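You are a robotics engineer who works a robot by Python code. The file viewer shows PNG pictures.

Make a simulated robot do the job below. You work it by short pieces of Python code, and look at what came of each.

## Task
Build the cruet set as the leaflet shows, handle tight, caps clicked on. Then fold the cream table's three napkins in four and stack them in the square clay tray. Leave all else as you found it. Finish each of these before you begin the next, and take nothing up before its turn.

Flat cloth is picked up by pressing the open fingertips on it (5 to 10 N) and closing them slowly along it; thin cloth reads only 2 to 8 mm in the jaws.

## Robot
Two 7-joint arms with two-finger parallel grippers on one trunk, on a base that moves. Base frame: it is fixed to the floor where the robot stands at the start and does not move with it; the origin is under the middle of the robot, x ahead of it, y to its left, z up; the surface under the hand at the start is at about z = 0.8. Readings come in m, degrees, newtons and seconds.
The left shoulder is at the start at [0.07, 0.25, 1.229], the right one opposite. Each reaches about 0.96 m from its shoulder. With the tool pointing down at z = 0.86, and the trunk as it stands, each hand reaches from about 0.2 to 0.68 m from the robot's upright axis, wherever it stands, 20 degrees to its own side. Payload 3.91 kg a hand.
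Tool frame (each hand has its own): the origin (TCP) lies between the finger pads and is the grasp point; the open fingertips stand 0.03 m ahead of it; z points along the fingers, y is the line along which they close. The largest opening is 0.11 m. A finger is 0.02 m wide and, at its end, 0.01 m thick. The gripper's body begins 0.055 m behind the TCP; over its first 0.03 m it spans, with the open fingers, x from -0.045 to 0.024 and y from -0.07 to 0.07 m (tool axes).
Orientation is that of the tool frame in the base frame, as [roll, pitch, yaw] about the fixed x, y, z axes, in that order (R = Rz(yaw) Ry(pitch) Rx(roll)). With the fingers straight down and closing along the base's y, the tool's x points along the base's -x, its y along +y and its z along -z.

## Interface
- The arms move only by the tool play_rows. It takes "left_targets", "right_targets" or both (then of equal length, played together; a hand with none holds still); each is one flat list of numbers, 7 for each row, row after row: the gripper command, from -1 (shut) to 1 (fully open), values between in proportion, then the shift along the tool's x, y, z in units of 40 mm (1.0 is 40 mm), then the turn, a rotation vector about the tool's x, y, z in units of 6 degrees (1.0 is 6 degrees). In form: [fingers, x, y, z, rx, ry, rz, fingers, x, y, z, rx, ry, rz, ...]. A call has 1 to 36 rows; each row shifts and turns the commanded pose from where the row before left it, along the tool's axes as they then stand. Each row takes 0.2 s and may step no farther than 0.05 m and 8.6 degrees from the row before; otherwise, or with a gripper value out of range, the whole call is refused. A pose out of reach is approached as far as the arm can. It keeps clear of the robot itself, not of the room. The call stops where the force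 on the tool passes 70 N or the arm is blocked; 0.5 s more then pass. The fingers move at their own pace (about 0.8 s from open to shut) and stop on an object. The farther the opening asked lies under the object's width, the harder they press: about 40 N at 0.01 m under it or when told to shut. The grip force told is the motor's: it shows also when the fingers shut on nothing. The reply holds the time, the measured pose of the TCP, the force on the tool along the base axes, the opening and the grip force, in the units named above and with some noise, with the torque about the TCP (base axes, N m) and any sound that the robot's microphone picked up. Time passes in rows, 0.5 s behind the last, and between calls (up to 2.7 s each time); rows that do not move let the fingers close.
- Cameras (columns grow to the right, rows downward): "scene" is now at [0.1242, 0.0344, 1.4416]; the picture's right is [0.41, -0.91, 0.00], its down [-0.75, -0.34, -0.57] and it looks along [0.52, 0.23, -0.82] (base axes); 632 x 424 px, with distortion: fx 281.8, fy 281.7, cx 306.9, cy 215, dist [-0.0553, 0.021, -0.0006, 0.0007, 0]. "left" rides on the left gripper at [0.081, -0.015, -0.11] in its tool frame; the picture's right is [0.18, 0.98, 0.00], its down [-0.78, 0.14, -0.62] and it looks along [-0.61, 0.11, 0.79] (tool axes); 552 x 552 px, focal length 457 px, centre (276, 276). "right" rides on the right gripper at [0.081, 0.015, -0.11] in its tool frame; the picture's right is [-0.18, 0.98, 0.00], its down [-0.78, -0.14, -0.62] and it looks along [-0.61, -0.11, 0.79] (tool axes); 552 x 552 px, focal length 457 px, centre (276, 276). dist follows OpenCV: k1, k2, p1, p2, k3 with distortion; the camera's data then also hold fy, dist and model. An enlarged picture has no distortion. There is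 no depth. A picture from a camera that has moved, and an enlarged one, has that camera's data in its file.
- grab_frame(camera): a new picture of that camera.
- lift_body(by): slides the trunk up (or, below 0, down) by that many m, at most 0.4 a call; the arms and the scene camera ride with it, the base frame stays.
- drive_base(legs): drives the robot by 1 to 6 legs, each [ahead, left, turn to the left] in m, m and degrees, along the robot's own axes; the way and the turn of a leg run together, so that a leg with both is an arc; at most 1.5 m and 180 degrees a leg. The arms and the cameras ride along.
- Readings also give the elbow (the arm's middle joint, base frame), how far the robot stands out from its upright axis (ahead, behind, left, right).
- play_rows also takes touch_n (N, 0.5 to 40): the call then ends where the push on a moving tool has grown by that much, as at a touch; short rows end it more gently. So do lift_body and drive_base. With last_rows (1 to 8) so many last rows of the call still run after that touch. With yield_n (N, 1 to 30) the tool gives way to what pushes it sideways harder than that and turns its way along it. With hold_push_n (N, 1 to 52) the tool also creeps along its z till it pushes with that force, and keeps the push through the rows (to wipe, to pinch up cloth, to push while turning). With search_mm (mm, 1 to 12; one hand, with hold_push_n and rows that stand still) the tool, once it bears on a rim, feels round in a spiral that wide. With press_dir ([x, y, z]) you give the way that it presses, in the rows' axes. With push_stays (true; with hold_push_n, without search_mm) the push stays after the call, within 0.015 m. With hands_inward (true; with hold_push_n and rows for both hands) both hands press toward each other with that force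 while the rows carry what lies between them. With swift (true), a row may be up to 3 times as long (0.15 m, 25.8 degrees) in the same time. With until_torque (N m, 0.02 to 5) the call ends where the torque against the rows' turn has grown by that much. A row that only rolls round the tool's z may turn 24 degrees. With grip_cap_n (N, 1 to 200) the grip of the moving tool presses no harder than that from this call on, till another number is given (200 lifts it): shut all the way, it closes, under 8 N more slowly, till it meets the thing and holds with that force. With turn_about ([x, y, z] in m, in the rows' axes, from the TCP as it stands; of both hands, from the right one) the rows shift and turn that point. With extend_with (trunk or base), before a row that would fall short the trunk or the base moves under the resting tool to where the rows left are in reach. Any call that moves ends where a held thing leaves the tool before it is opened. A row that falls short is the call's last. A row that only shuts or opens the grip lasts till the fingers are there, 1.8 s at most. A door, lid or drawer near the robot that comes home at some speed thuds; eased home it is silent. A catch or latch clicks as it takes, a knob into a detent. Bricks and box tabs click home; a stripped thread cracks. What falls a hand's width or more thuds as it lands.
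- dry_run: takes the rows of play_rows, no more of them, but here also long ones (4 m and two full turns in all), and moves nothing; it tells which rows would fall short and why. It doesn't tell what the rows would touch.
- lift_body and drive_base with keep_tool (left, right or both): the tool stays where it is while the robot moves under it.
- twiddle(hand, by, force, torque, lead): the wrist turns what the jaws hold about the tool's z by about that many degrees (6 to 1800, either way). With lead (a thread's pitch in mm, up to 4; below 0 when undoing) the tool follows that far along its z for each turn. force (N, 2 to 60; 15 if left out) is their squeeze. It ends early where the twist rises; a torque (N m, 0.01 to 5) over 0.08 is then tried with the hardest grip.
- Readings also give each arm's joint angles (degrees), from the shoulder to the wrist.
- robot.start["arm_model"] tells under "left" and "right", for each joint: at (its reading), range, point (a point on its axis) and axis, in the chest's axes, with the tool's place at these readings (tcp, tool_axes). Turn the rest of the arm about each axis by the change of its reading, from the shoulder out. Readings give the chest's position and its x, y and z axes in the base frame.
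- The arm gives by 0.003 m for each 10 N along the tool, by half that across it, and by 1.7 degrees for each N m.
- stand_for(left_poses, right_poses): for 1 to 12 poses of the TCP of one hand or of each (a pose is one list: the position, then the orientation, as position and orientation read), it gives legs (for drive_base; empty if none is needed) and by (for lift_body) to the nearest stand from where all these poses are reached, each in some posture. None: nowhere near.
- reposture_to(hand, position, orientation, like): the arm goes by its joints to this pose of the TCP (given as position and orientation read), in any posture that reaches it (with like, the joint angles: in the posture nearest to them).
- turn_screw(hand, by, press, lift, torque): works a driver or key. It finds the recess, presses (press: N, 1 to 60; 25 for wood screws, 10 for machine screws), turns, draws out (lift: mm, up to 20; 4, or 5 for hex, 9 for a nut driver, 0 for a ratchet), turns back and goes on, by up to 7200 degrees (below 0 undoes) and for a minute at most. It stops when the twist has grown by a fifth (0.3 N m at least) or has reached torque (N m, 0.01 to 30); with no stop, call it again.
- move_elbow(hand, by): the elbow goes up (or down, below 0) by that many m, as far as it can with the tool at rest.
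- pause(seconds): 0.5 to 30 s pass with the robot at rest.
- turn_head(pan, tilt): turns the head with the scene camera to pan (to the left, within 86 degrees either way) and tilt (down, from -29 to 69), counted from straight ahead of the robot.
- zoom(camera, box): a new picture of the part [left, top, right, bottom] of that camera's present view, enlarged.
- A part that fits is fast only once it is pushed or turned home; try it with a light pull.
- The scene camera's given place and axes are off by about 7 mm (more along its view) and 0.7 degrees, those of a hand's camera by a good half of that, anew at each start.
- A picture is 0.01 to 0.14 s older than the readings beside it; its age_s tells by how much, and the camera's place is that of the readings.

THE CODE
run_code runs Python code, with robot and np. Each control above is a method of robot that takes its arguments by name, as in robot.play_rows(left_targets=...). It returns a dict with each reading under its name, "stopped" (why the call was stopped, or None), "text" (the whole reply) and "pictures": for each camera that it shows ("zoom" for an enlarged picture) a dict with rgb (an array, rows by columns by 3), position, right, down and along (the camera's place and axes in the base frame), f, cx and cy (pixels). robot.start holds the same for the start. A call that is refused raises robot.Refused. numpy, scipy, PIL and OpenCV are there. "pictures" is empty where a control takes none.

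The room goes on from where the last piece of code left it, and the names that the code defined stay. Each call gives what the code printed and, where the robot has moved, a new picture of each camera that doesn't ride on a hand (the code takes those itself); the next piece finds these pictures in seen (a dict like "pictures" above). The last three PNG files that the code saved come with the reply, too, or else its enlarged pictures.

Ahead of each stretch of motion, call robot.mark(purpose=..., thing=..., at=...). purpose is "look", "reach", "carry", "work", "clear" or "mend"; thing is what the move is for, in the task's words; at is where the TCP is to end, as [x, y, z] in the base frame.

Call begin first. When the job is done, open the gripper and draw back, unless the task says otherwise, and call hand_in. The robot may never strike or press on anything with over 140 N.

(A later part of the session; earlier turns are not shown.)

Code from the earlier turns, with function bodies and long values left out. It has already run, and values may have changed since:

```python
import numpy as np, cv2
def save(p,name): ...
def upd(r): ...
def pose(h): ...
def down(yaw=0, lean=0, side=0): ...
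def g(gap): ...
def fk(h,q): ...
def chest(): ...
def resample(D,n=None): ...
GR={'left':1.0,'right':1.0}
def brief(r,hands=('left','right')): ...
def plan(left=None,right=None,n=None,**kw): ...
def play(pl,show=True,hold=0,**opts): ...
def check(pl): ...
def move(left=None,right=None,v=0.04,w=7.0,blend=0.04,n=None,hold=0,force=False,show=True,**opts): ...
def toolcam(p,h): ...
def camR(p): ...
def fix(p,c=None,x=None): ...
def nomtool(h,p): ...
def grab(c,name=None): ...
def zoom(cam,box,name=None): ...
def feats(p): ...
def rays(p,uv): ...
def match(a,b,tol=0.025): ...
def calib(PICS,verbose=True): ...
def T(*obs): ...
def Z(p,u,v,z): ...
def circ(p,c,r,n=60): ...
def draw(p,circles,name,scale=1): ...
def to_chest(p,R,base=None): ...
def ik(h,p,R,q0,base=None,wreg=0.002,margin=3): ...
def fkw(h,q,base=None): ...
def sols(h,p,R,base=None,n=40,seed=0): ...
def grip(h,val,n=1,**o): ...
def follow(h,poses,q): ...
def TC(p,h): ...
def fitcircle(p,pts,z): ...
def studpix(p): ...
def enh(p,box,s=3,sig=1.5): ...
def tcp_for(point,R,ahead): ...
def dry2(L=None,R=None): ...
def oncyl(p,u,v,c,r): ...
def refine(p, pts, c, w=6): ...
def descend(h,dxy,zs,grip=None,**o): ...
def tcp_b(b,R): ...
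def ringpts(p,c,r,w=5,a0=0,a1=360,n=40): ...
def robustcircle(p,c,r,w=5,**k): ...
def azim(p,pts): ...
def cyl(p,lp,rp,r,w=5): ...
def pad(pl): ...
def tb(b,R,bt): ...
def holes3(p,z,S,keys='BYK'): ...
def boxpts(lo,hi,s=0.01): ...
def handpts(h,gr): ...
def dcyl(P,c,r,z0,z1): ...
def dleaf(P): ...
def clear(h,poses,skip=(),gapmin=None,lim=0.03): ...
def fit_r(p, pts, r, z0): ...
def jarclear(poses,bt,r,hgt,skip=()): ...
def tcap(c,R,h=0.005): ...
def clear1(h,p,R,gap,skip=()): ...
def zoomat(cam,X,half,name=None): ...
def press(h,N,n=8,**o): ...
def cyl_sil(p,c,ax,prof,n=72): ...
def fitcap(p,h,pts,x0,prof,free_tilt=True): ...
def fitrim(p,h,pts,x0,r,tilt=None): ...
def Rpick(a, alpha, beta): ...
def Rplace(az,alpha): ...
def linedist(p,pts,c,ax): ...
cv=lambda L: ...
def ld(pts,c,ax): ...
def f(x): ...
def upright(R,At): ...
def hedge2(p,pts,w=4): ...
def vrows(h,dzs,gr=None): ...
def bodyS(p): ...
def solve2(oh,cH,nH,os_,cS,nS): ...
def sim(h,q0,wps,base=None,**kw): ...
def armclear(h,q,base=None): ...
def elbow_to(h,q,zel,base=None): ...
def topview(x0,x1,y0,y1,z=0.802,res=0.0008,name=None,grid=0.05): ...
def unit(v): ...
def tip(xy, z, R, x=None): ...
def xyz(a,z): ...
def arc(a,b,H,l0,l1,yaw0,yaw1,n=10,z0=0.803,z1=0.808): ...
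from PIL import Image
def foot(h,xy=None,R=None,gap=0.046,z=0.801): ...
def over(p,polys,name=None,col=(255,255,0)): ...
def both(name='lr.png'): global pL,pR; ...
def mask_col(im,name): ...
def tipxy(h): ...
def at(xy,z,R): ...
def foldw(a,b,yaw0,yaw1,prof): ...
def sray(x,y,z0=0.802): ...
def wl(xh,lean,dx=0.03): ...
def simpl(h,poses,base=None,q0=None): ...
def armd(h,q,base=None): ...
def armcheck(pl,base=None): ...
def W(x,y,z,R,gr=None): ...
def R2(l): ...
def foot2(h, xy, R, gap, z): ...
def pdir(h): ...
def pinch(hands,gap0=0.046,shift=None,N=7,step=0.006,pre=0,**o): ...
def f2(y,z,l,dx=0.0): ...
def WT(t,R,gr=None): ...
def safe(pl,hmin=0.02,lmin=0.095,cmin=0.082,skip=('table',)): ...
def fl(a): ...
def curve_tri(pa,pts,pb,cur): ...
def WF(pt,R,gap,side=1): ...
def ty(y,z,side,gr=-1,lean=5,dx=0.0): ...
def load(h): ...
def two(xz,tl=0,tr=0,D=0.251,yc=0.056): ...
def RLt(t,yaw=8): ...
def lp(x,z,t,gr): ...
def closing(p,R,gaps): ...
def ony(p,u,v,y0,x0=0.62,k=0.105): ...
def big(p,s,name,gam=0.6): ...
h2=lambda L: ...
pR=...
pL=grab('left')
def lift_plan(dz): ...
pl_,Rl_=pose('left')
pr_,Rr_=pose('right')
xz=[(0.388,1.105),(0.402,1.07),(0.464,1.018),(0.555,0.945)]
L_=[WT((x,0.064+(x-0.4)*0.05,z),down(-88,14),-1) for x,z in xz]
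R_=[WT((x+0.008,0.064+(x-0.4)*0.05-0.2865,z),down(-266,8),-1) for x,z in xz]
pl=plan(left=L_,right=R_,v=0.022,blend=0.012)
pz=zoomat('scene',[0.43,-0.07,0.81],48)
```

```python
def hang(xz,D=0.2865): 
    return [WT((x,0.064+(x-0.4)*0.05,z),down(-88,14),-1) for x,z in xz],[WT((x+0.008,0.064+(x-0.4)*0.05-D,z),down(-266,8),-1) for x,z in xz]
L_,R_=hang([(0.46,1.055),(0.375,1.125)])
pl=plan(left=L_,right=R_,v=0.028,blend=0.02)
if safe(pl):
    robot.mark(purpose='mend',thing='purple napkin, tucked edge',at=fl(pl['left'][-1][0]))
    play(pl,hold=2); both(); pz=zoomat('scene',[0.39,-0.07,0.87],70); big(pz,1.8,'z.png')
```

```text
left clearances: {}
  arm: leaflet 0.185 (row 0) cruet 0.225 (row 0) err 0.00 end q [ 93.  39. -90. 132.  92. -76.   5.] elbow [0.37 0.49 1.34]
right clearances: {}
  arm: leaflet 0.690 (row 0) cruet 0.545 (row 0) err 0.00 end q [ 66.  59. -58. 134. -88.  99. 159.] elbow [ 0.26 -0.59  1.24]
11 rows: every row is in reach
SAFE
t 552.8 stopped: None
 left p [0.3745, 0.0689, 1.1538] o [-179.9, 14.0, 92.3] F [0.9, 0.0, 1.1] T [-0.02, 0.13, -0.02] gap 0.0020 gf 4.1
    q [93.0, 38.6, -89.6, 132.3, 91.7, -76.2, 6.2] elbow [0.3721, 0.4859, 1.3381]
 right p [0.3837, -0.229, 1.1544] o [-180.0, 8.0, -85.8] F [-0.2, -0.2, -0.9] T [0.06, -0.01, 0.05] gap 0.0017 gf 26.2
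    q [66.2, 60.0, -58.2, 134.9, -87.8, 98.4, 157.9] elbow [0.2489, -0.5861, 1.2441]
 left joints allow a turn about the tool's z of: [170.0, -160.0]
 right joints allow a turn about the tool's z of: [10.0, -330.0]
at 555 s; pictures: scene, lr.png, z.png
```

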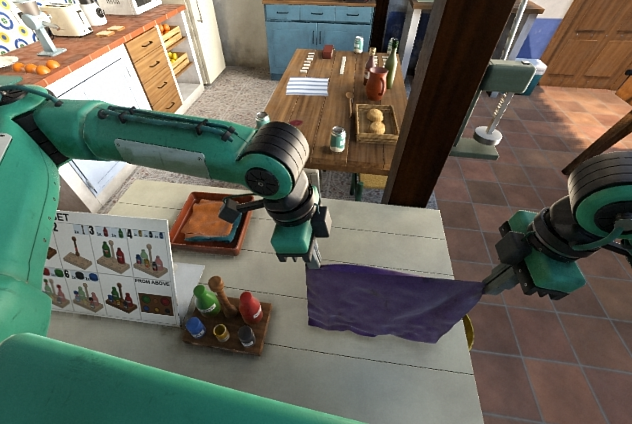

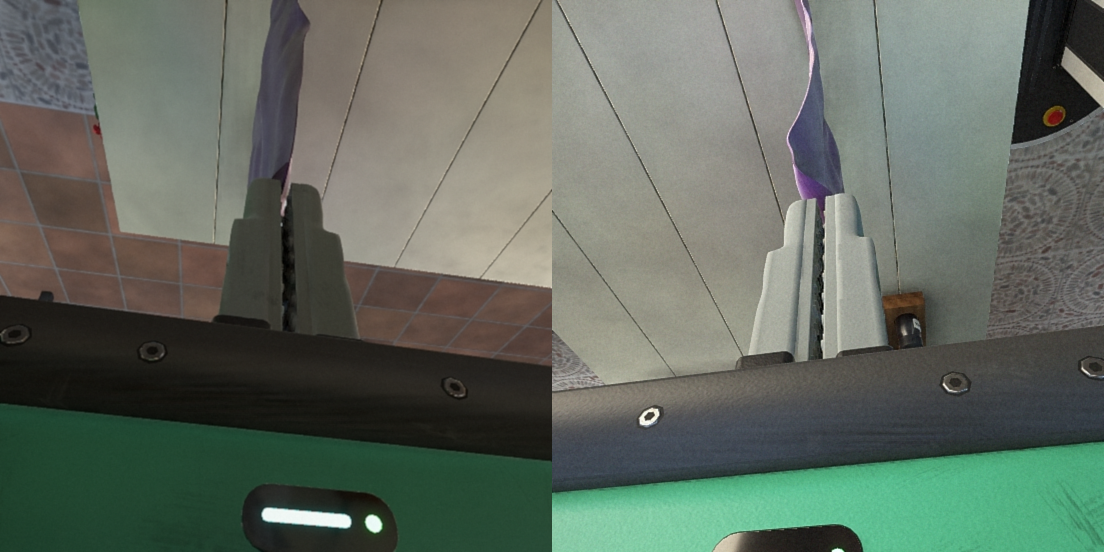

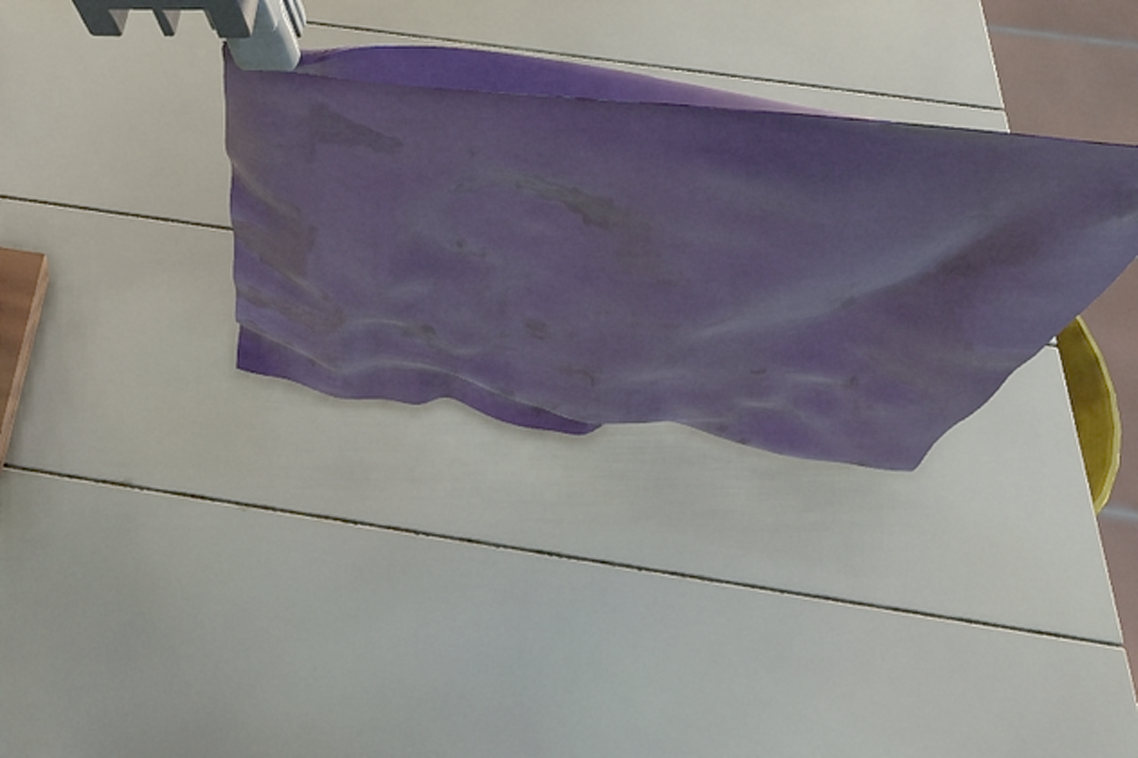

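```python
for uv in((237,368),(420,404),(585,434),(760,447),(915,470)):
    print(uv,[Z(pz,uv[0]/1.8,uv[1]/1.8,z).round(3).tolist() for z in(0.80,0.82,0.84,0.86)])
print(tipxy('left'),tipxy('right'))
for p_,h,pts in((pL,'left',[(273,0),(300,0),(310,22)]),(pR,'right',[(245,0),(256,0)])):
    for uv in pts: print(h,uv,[Z(p_,*uv,z).round(3).tolist() for z in(0.82,0.9,1.0)])
```

```text
(237, 368) [[0.385, 0.08, 0.8], [0.378, 0.078, 0.82], [0.37, 0.076, 0.84], [0.363, 0.075, 0.86]]
(420, 404) [[0.387, -0.012, 0.8], [0.379, -0.012, 0.82], [0.372, -0.011, 0.84], [0.365, -0.01, 0.86]]
(585, 434) [[0.39, -0.093, 0.8], [0.382, -0.09, 0.82], [0.375, -0.087, 0.84], [0.367, -0.084, 0.86]]
(760, 447) [[0.401, -0.176, 0.8], [0.394, -0.17, 0.82], [0.386, -0.165, 0.84], [0.378, -0.16, 0.86]]
(915, 470) [[0.406, -0.248, 0.8], [0.398, -0.24, 0.82], [0.391, -0.233, 0.84], [0.383, -0.226, 0.86]]
[0.3747 0.0616 1.1247] [ 0.3834 -0.2248  1.1247]
left (273, 0) [[0.367, 0.009, 0.82], [0.365, 0.04, 0.9], [0.362, 0.078, 1.0]]
left (300, 0) [[0.39, 0.014, 0.82], [0.383, 0.044, 0.9], [0.375, 0.081, 1.0]]
left (310, 22) [[0.402, -0.001, 0.82], [0.394, 0.032, 0.9], [0.382, 0.072, 1.0]]
right (245, 0) [[0.404, -0.215, 0.82], [0.399, -0.236, 0.9], [0.392, -0.262, 1.0]]
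right (256, 0) [[0.395, -0.214, 0.82], [0.391, -0.235, 0.9], [0.387, -0.261, 1.0]]
at 555 s; pictures: none, as the robot has not moved
```

```python
L_,R_=hang([(0.358,1.105),(0.405,1.084),(0.465,1.062),(0.59,0.947)])
pl=plan(left=L_,right=R_,v=0.026,blend=0.01)
if safe(pl):
    robot.mark(purpose='work',thing='purple napkin, first fold',at=[0.46,0.065,0.83])
    play(pl); both(); pz,im=topview(0.3,0.72,-0.35,0.2,res=0.0006); save((255*(im/255.)**0.6).astype(np.uint8),'top.png')
```

```text
left clearances: {}
  arm: leaflet 0.184 (row 12) cruet 0.232 (row 12) err 0.00 end q [ 78.  30. -97.  89.  86. -65. -29.] elbow [0.4  0.43 1.25]
right clearances: {}
  arm: leaflet 0.695 (row 12) cruet 0.557 (row 12) err 0.00 end q [  60.   40.  -69.   90. -107.   86.  131.] elbow [ 0.33 -0.5   1.17]
13 rows: every row is in reach
SAFE
t 557.7 stopped: None
 left p [0.5897, 0.0812, 0.9772] o [179.9, 13.8, 91.7] F [0.8, 0.1, 1.1] T [-0.04, 0.1, 0.0] gap 0.0020 gf 4.4
    q [78.4, 30.1, -96.8, 90.3, 86.1, -65.1, -28.5] elbow [0.396, 0.4359, 1.2479]
 right p [0.5981, -0.2172, 0.9771] o [-179.9, 8.0, -85.8] F [-0.2, -0.2, -0.5] T [0.08, -0.01, 0.05] gap 0.0017 gf 26.2
    q [59.4, 40.8, -67.9, 91.2, -106.9, 85.8, 131.4] elbow [0.3231, -0.4949, 1.1668]
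 left joints allow a turn about the tool's z of: [140.0, -200.0]
 right joints allow a turn about the tool's z of: [40.0, -300.0]
at 558 s; pictures: scene, lr.png, top.png
```

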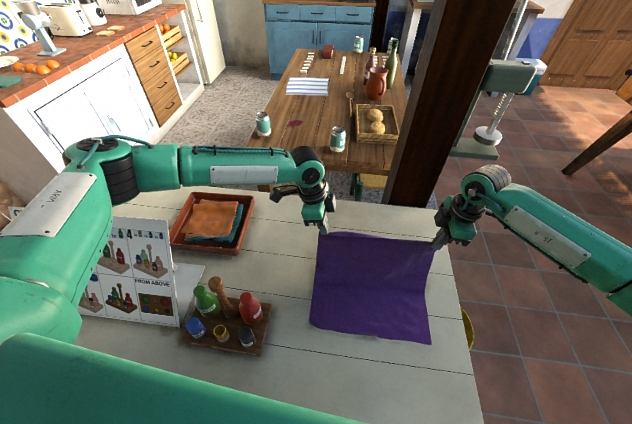

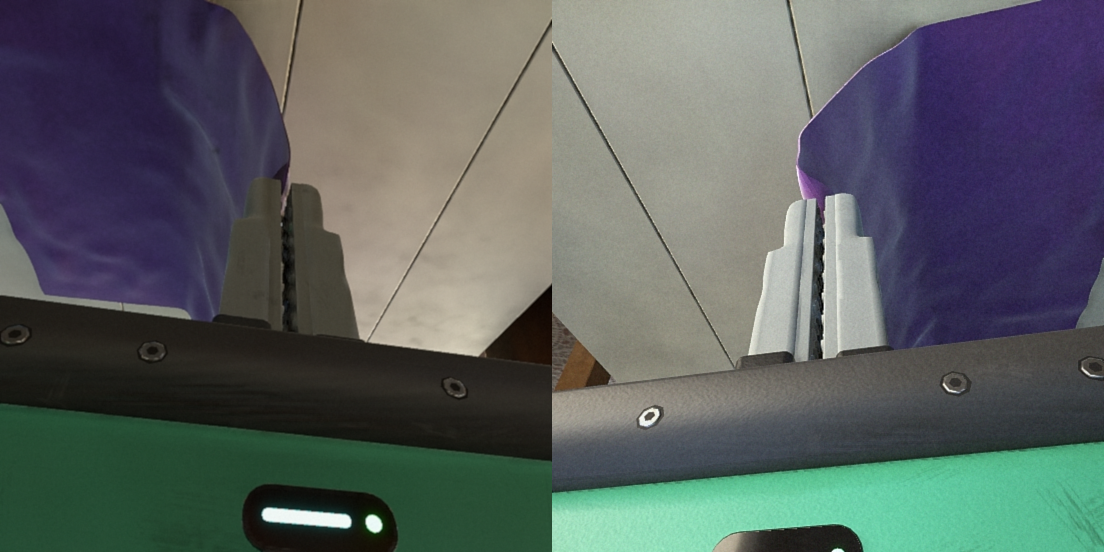

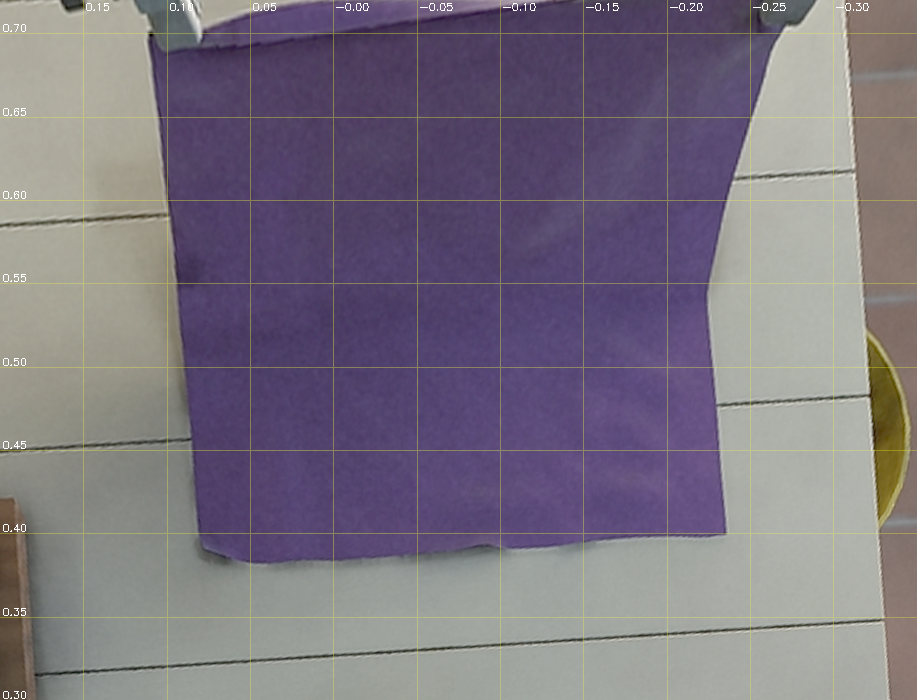

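```python
def back(xh,dx=0.009):
    return [WT((x,0.060+(x-0.414)*0.08,0.801+h),down(-87,14),-1) for x,h in xh],[WT((x+dx,-0.2265+(x-0.414)*0.07,0.801+h),down(-266,6),-1) for x,h in xh]
L_,R_=back([(0.54,0.133),(0.482,0.084),(0.432,0.036)])
pl=plan(left=L_,right=R_,v=0.021,blend=0.01)
if safe(pl):
    play(pl); both(); pz,im=topview(0.3,0.65,-0.33,0.17,z=0.806,res=0.00055); save((255*(im/255.)**0.6).astype(np.uint8),'top.png')
```

```text
left clearances: {('cam', 'rneck'): (0.013, 10)}
  arm: leaflet 0.137 (row 10) cruet 0.108 (row 10) err 0.00 end q [  67.   34. -105.  108.   63.  -57.   -6.] elbow [0.36 0.45 1.18]
right clearances: {}
  arm: leaflet 0.676 (row 9) cruet 0.479 (row 10) err 0.00 end q [  44.   51.  -74.  110. -120.   75.  144.] elbow [ 0.24 -0.55  1.13]
11 rows: every row is in reach
NOT SAFE
at 558 s; pictures: scene
```

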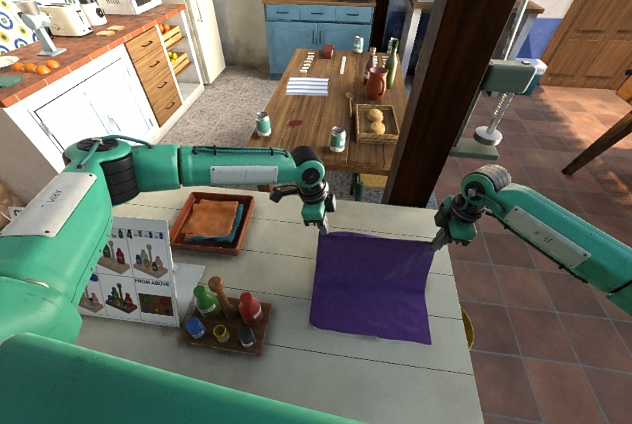

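```python
def back(xh,ll,dx=0.009):
    return [WT((x,0.060+(x-0.414)*0.08,0.801+h),down(-87,l),-1) for (x,h),l in zip(xh,ll)],[WT((x+dx,-0.2265+(x-0.414)*0.07,0.801+h),down(-266,min(l+1,6)),-1) for (x,h),l in zip(xh,ll)]
L_,R_=back([(0.54,0.133),(0.482,0.084),(0.432,0.036)],[9,3,-1])
pl=plan(left=L_,right=R_,v=0.021,blend=0.01)
Lf,Rf=back([(0.412,0.002)],[-1]); clear('left',pl['left']+Lf+[(Lf[0][0]-[0.016,0,0],Lf[0][1],g(0.03))],skip=('table',),lim=0.05)
if safe(pl):
    play(pl); both(); pz,im=topview(0.3,0.65,-0.33,0.17,z=0.806,res=0.00055); save((255*(im/255.)**0.6).astype(np.uint8),'top.png')
```

```text
left clearances: {('cam', 'rneck'): (0.037, 12), ('cam', 'rcone'): (0.047, 12)}
left clearances: {}
  arm: leaflet 0.154 (row 10) cruet 0.139 (row 10) err 0.00 end q [  71.   25. -109.  105.   65.  -70.    0.] elbow [0.4 0.4 1.2]
right clearances: {}
  arm: leaflet 0.653 (row 10) cruet 0.457 (row 10) err 0.00 end q [  46.   48.  -77.  111. -124.   81.  148.] elbow [ 0.25 -0.54  1.13]
11 rows: every row is in reach
SAFE
t 560.5 stopped: None
 left p [0.4325, 0.0606, 0.8668] o [180.0, -0.8, 93.2] F [1.0, 0.1, 1.1] T [-0.04, 0.13, 0.01] gap 0.0020 gf 4.5
    q [71.9, 24.4, -110.0, 105.0, 65.2, -69.7, 1.3] elbow [0.3991, 0.3999, 1.199]
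 right p [0.441, -0.2254, 0.8668] o [180.0, -0.1, -86.0] F [0.0, -0.5, -0.6] T [0.08, 0.0, 0.04] gap 0.0017 gf 26.3
    q [45.8, 48.9, -77.1, 111.1, -124.4, 80.6, 147.9] elbow [0.2511, -0.5369, 1.13]
 left joints allow a turn about the tool's z of: [180.0, -240.0]
 right joints allow a turn about the tool's z of: [60.0, -340.0]
at 560 s; pictures: scene, lr.png, top.png
```

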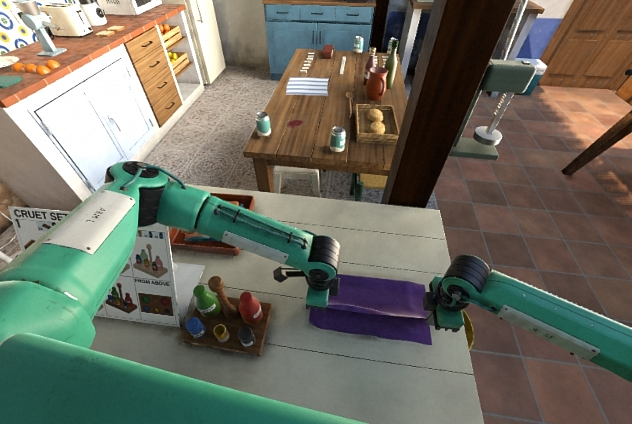

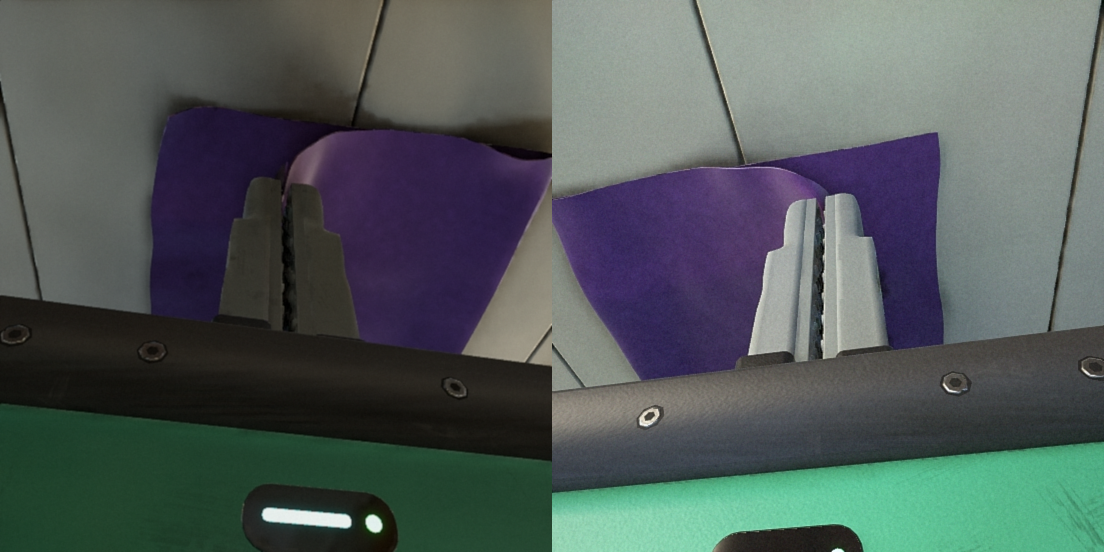

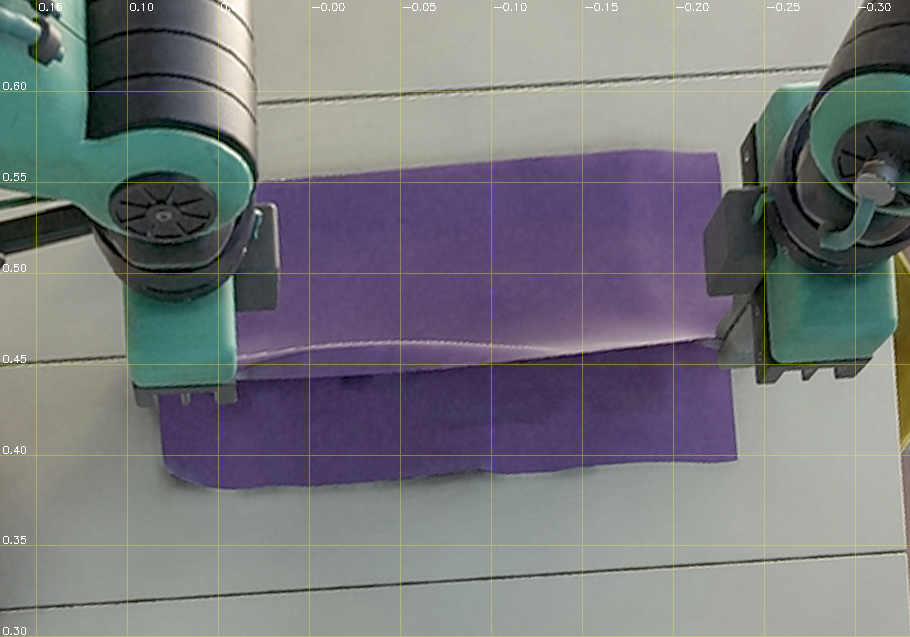

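```python
L_,R_=back([(0.422,0.033),(0.414,0.026),(0.411,0.016),(0.410,0.008),(0.4095,0.004)],[-1]*5,dx=0.0095)
pl={'left':L_,'right':R_}
if safe(pl):
    play(pl,show=False)
    rl=[-1,0,0,0,0,0,0]*3+sum([[g(x),0,-s/0.04,0,0,0,0] for x,s in((0.012,0.005),(0.021,0.0045),(0.030,0.0045))],[])+[g(0.03),0,0,0,0,0,0]
    rr=[-1,0,0,0,0,0,0]*3+sum([[g(x),0,s/0.04,0,0,0,0] for x,s in((0.012,0.005),(0.021,0.0045),(0.030,0.0045))],[])+[g(0.03),0,0,0,0,0,0]
    r=upd(robot.play_rows(left_targets=rl,right_targets=rr,hold_push_n=4)); GR['left']=GR['right']=g(0.03); brief(r); both()
    Image.fromarray((255*(np.hstack([pL['rgb'],pR['rgb']])/255.)**0.6).astype(np.uint8)).save('lr.png'); big(zoomat('scene',[0.45,-0.08,0.81],50),1.8,'z.png')
```

```text
left clearances: {}
  arm: leaflet 0.143 (row 4) cruet 0.115 (row 4) err 0.00 end q [  69.   24. -112.  104.   61.  -68.    3.] elbow [0.39 0.39 1.18]
right clearances: {}
  arm: leaflet 0.652 (row 4) cruet 0.448 (row 4) err 0.00 end q [  43.   49.  -79.  110. -128.   78.  149.] elbow [ 0.24 -0.54  1.12]
5 rows: every row is in reach
SAFE
t 563.6 stopped: None
 left p [0.3953, 0.0576, 0.8345] o [-180.0, -1.4, 92.7] F [0.9, 0.3, 0.8] T [-0.03, 0.12, 0.01] gap 0.0299 gf 0.0
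    q [67.9, 23.4, -112.1, 106.3, 59.6, -69.6, 5.6] elbow [0.392, 0.394, 1.173]
 right p [0.4051, -0.2276, 0.8341] o [179.9, 0.0, -86.1] F [0.4, -0.4, -0.6] T [0.05, 0.05, 0.02] gap 0.0304 gf 0.1
    q [41.0, 50.0, -78.6, 112.7, -129.2, 77.6, 150.0] elbow [0.2301, -0.5419, 1.118]
 left joints allow a turn about the tool's z of: [190.0, -240.0]
 right joints allow a turn about the tool's z of: [60.0, -350.0]
at 564 s; pictures: scene, lr.png, z.png
```

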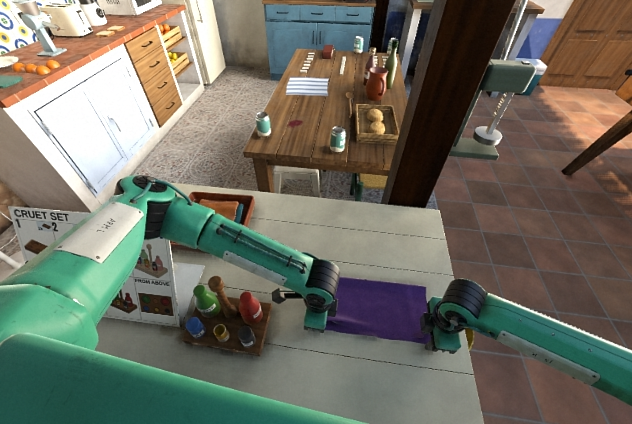

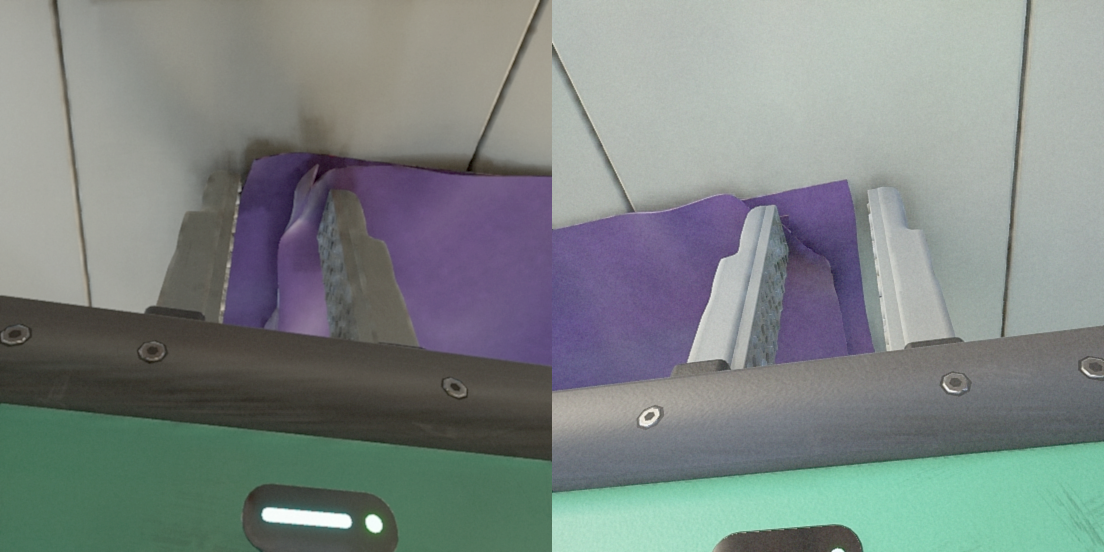

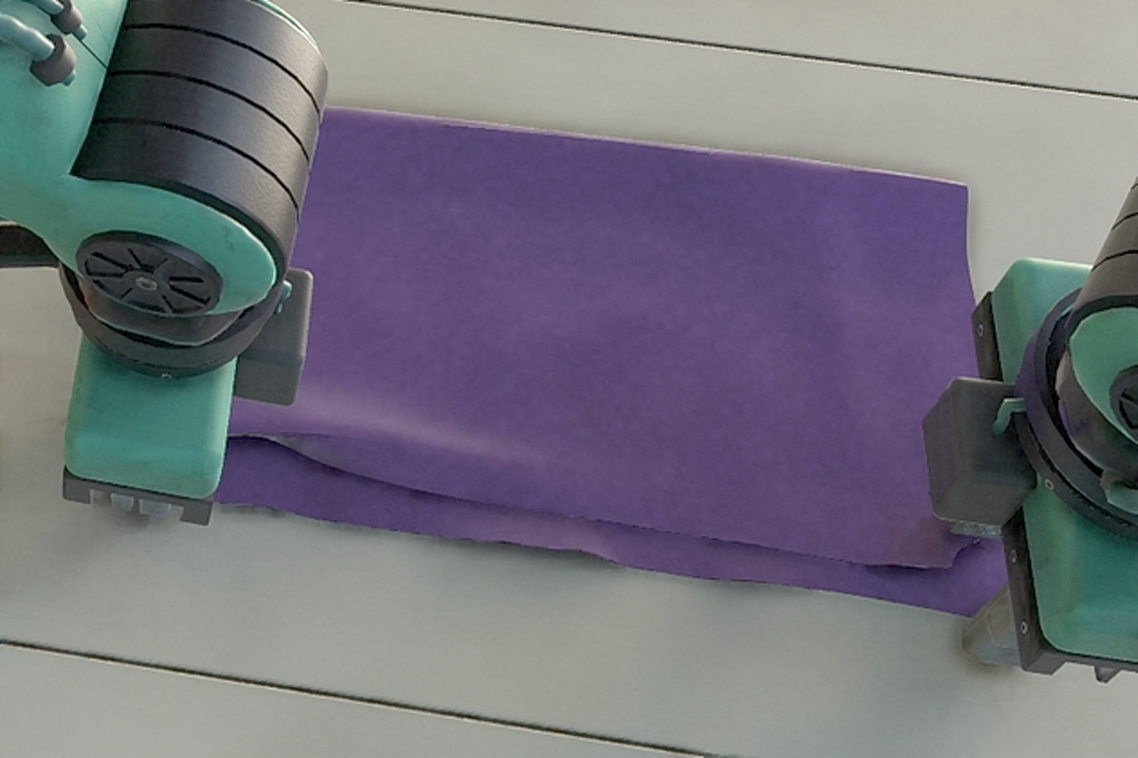

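```python
import inspect
both('lr.png')
pz,im=topview(0.30,0.66,-0.32,0.16,res=0.0006,name='top.png')
big(pz,2,'z.png',0.8)
print(pose('left')[0],pose('right')[0],GR)
```

```text
[0.3953 0.0576 0.8345] [ 0.4051 -0.2276  0.8341] {'left': -0.4545454545454546, 'right': -0.4545454545454546}
at 564 s; pictures: lr.png, top.png, z.png
```

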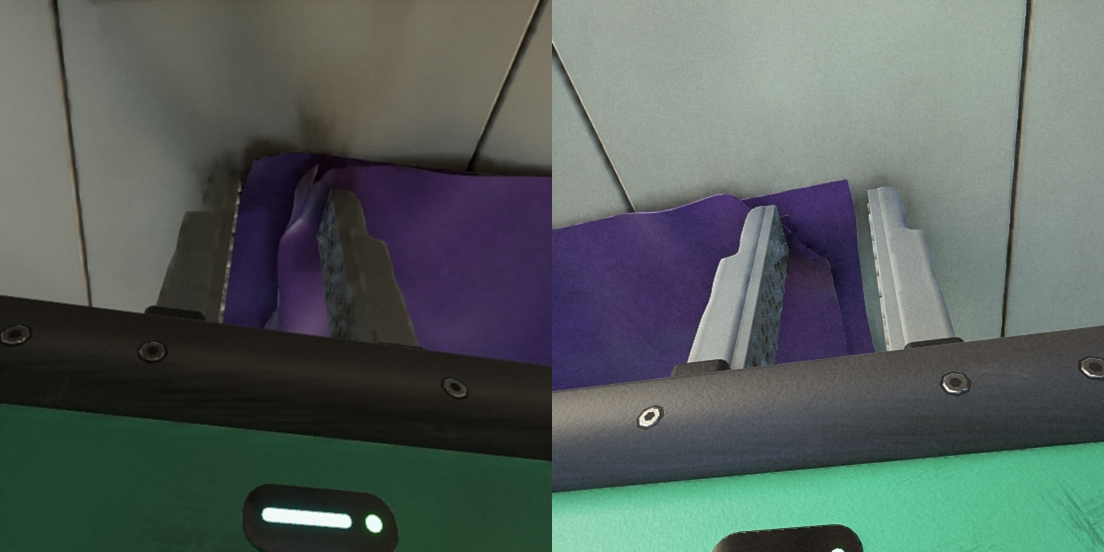

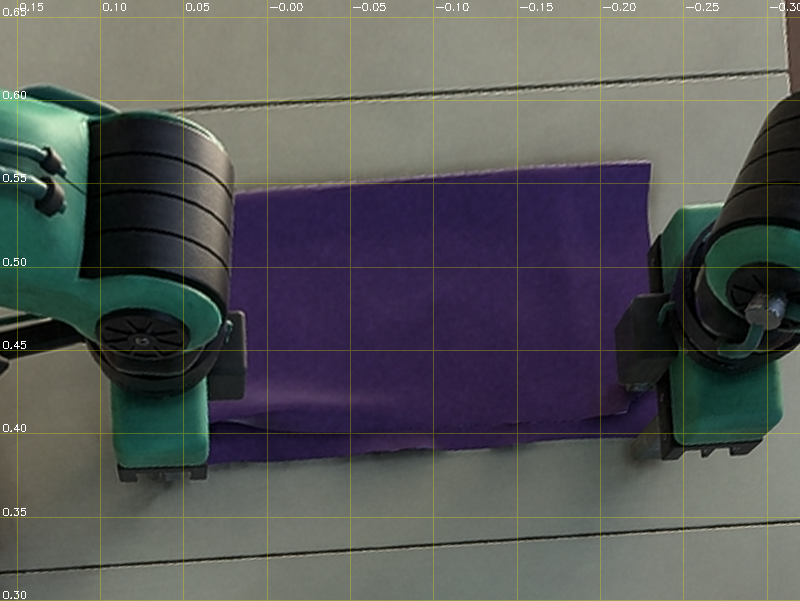

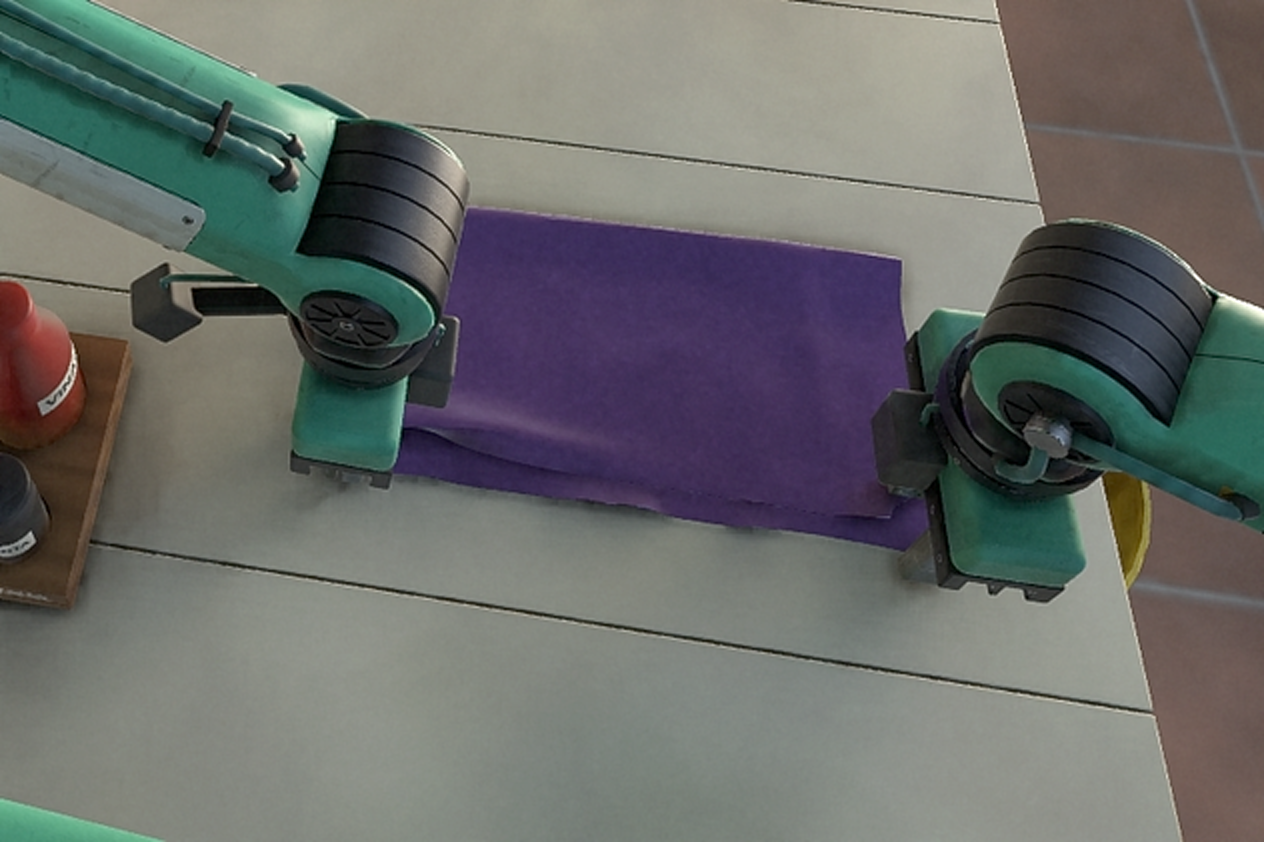

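```python
a=zoom('left',[190,130,410,350]); big(a,1.5,'a.png',0.6)
b=zoom('right',[140,140,360,360]); big(b,1.5,'b.png',0.7)
```

```text
at 564 s; pictures: a.png, b.png
```

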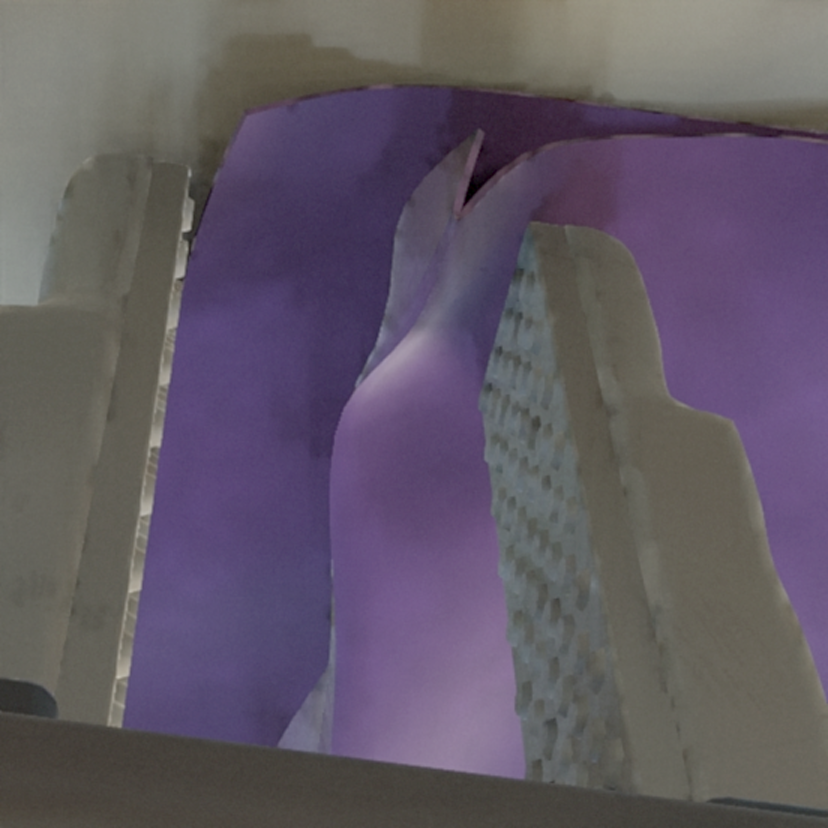

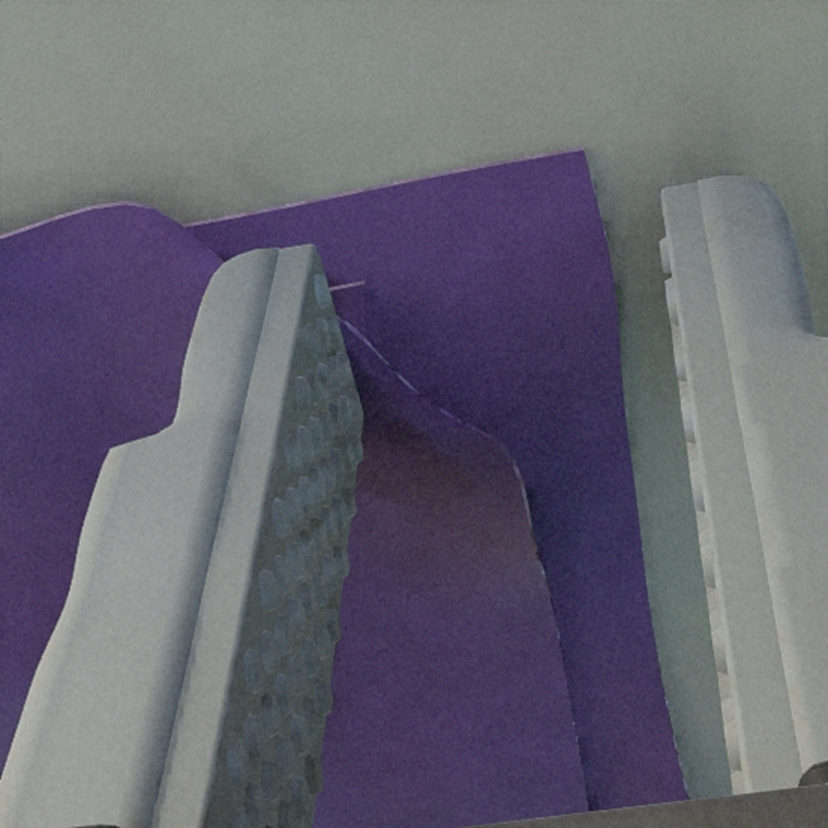

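```python
cL=Z(a,245/1.5,112/1.5,0.802); eL=[Z(a,u/1.5,v/1.5,0.802) for u,v in[(410,86),(600,103),(820,132)]]
cR=Z(b,585/1.5,150/1.5,0.802); eR=[Z(b,u/1.5,v/1.5,0.802) for u,v in[(400,183),(190,226)]]
print('left',cL,eL); print('right',cR,eR)
print('L far',Z(pL,550,177,0.803),'R far',Z(pR,0,228,0.803))
# scene
for u,v in[(902,260),(467,207),(680,230),(900,549),(400,472),(905,330)]:
    print((u,v),np.round(Z(pz,u/2,v/2,0.803),4))
print(pz['rgb'].shape)
```

```text
left [0.3834 0.0715 0.802 ] [array([0.397, 0.077, 0.802]), array([0.4137, 0.0791, 0.802 ]), array([0.4336, 0.0808, 0.802 ])]
right [ 0.3974 -0.2411  0.802 ] [array([ 0.4143, -0.2397,  0.802 ]), array([ 0.4342, -0.2374,  0.802 ])]
L far [0.4818 0.0876 0.803 ] R far [ 0.5044 -0.2341  0.803 ]
(902, 260) [ 0.5615 -0.2307  0.803 ]
(467, 207) [0.5429 0.0189 0.803 ]
(680, 230) [ 0.5541 -0.1052  0.803 ]
(900, 549) [ 0.3977 -0.2196  0.803 ]
(400, 472) [0.382  0.0314 0.803 ]
(905, 330) [ 0.5179 -0.2296  0.803 ]
(421, 632, 3)
at 564 s; pictures: none, as the robot has not moved
```

```python
ys=4.3
RR=down(ys-180,30); RL=down(ys,14)
mid=np.array([0.544,-0.0695])
pl_,Rl_=pose('left'); pr_,Rr_=pose('right')
wl=[(pl_+[0,-0.003,0.035],Rl_,g(0.036)),WT((0.425,0.02,0.885),down(-45,5),g(0.052)),WT((0.44,0.015,0.885),RL,g(0.052))]
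wr=[(pr_+[0,0,0.035],Rr_,g(0.036)),(tip((0.50,-0.13),0.865,down(-205,20)),down(-205,20),g(0.06)),(tip(mid,0.835,RR),RR,g(0.06))]
pl=plan(left=wl,right=wr,v=0.035,w=7,blend=0.025)
print(safe(pl))
def hh(pl):
    out=[]
    for A,B in zip(pl['left'],pl['right']):
        a=np.vstack([A[1].apply(v)+A[0] for v in handpts('left',A[2]).values()]); b=np.vstack([B[1].apply(v)+B[0] for v in handpts('right',B[2]).values()])
        from scipy.spatial import cKDTree
        out.append(cKDTree(a).query(b)[0].min())
    return np.round(out,3)
print(hh(pl))
```

```text
left clearances: {}
  arm: leaflet 0.124 (row 15) cruet 0.119 (row 0) err 0.00 end q [ 60.  22. -94. 111.  45. -88.  96.] elbow [0.38 0.38 1.13]
right clearances: {}
  arm: leaflet 0.525 (row 15) cruet 0.394 (row 15) err 0.00 end q [ 60.  12. -83.  59. -95.  98.  43.] elbow [ 0.39 -0.32  1.13]
16 rows: every row is in reach
SAFE
True
[0.18  0.175 0.163 0.149 0.135 0.121 0.107 0.095 0.085 0.077 0.071 0.069 0.069 0.073 0.078 0.081]
at 564 s; pictures: scene
```

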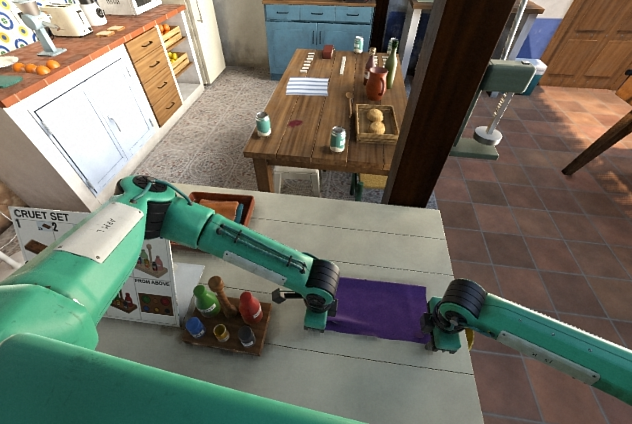

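```python
robot.mark(purpose='reach',thing='purple napkin, middle of the folded edge',at=[float(x) for x in tip(mid,0.802,RR)])
r=play(pl,hold=2)
both('lr.png')
pz,im=topview(0.30,0.66,-0.32,0.16,res=0.0006,name='top.png')
over(pR,foot('right',xy=mid,R=down(ys-180),gap=0.06,z=0.803),'ov.png')
```

```text
t 567.2 stopped: None
 left p [0.4324, 0.0161, 0.9143] o [-179.7, 13.9, -175.3] F [0.8, 0.3, 1.2] T [-0.04, 0.15, 0.01] gap 0.0499 gf 0.0
    q [59.8, 21.9, -93.4, 111.7, 44.5, -88.4, 96.5] elbow [0.3741, 0.3829, 1.1288]
 right p [0.5503, -0.069, 0.8671] o [-179.8, 29.9, 4.3] F [0.1, -0.7, -0.6] T [0.02, 0.05, 0.0] gap 0.0606 gf 0.0
    q [60.9, 13.4, -83.4, 61.1, -94.1, 97.5, 43.8] elbow [0.394, -0.3211, 1.1311]
 left joints allow a turn about the tool's z of: [300.0, -140.0]
 right joints allow a turn about the tool's z of: [130.0, -210.0]
at 567 s; pictures: scene, lr.png, top.png, ov.png
```

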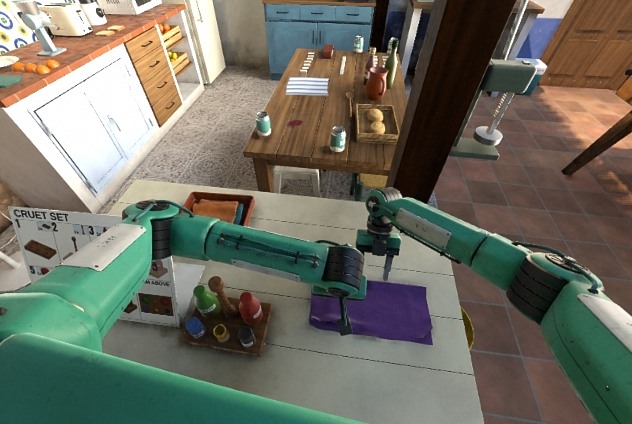

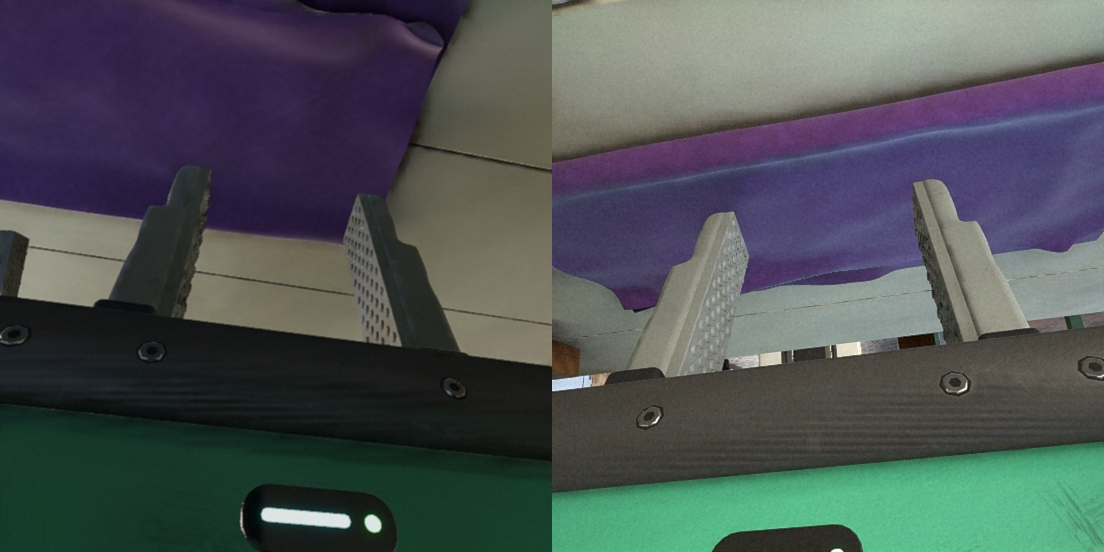

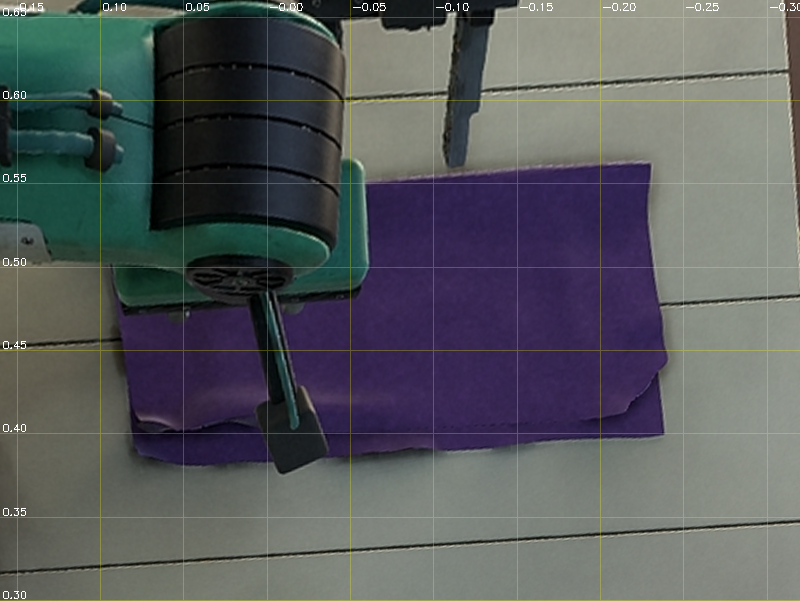

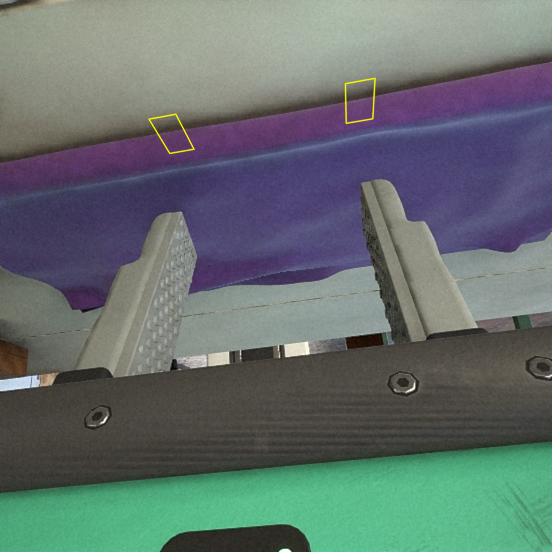

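```python
a=zoomat('scene',np.array([0.42,-0.215,0.803]),18); big(a,1.5,'a.png',0.6)
b=zoomat('scene',np.array([0.41,0.05,0.803]),18); big(b,1.5,'b.png',0.6)
c=zoom('left',[290,0,490,200]); big(c,1.5,'c.png',0.6)
for u,v in[(0,161),(170,129),(360,97),(550,62)]:
    print([np.round(Z(pR,u,v,z),4) for z in(0.802,0.804)])
print('left far corner',Z(pL,345,243,0.803),Z(pL,412,145,0.803),Z(pL,443,52,0.803),Z(pL,0,200,0.805))
```

```text
[array([0.537 , 0.0355, 0.802 ]), array([0.5393, 0.0336, 0.804 ])]
[array([ 0.5433, -0.0343,  0.802 ]), array([ 0.5455, -0.035 ,  0.804 ])]
[array([ 0.5478, -0.1047,  0.802 ]), array([ 0.55  , -0.1042,  0.804 ])]
[array([ 0.5533, -0.1686,  0.802 ]), array([ 0.5554, -0.167 ,  0.804 ])]
left far corner [0.5325 0.0795 0.803 ] [0.4536 0.0854 0.803 ] [0.4073 0.0759 0.803 ] [ 0.5553 -0.131   0.805 ]
at 567 s; pictures: a.png, b.png, c.png
```

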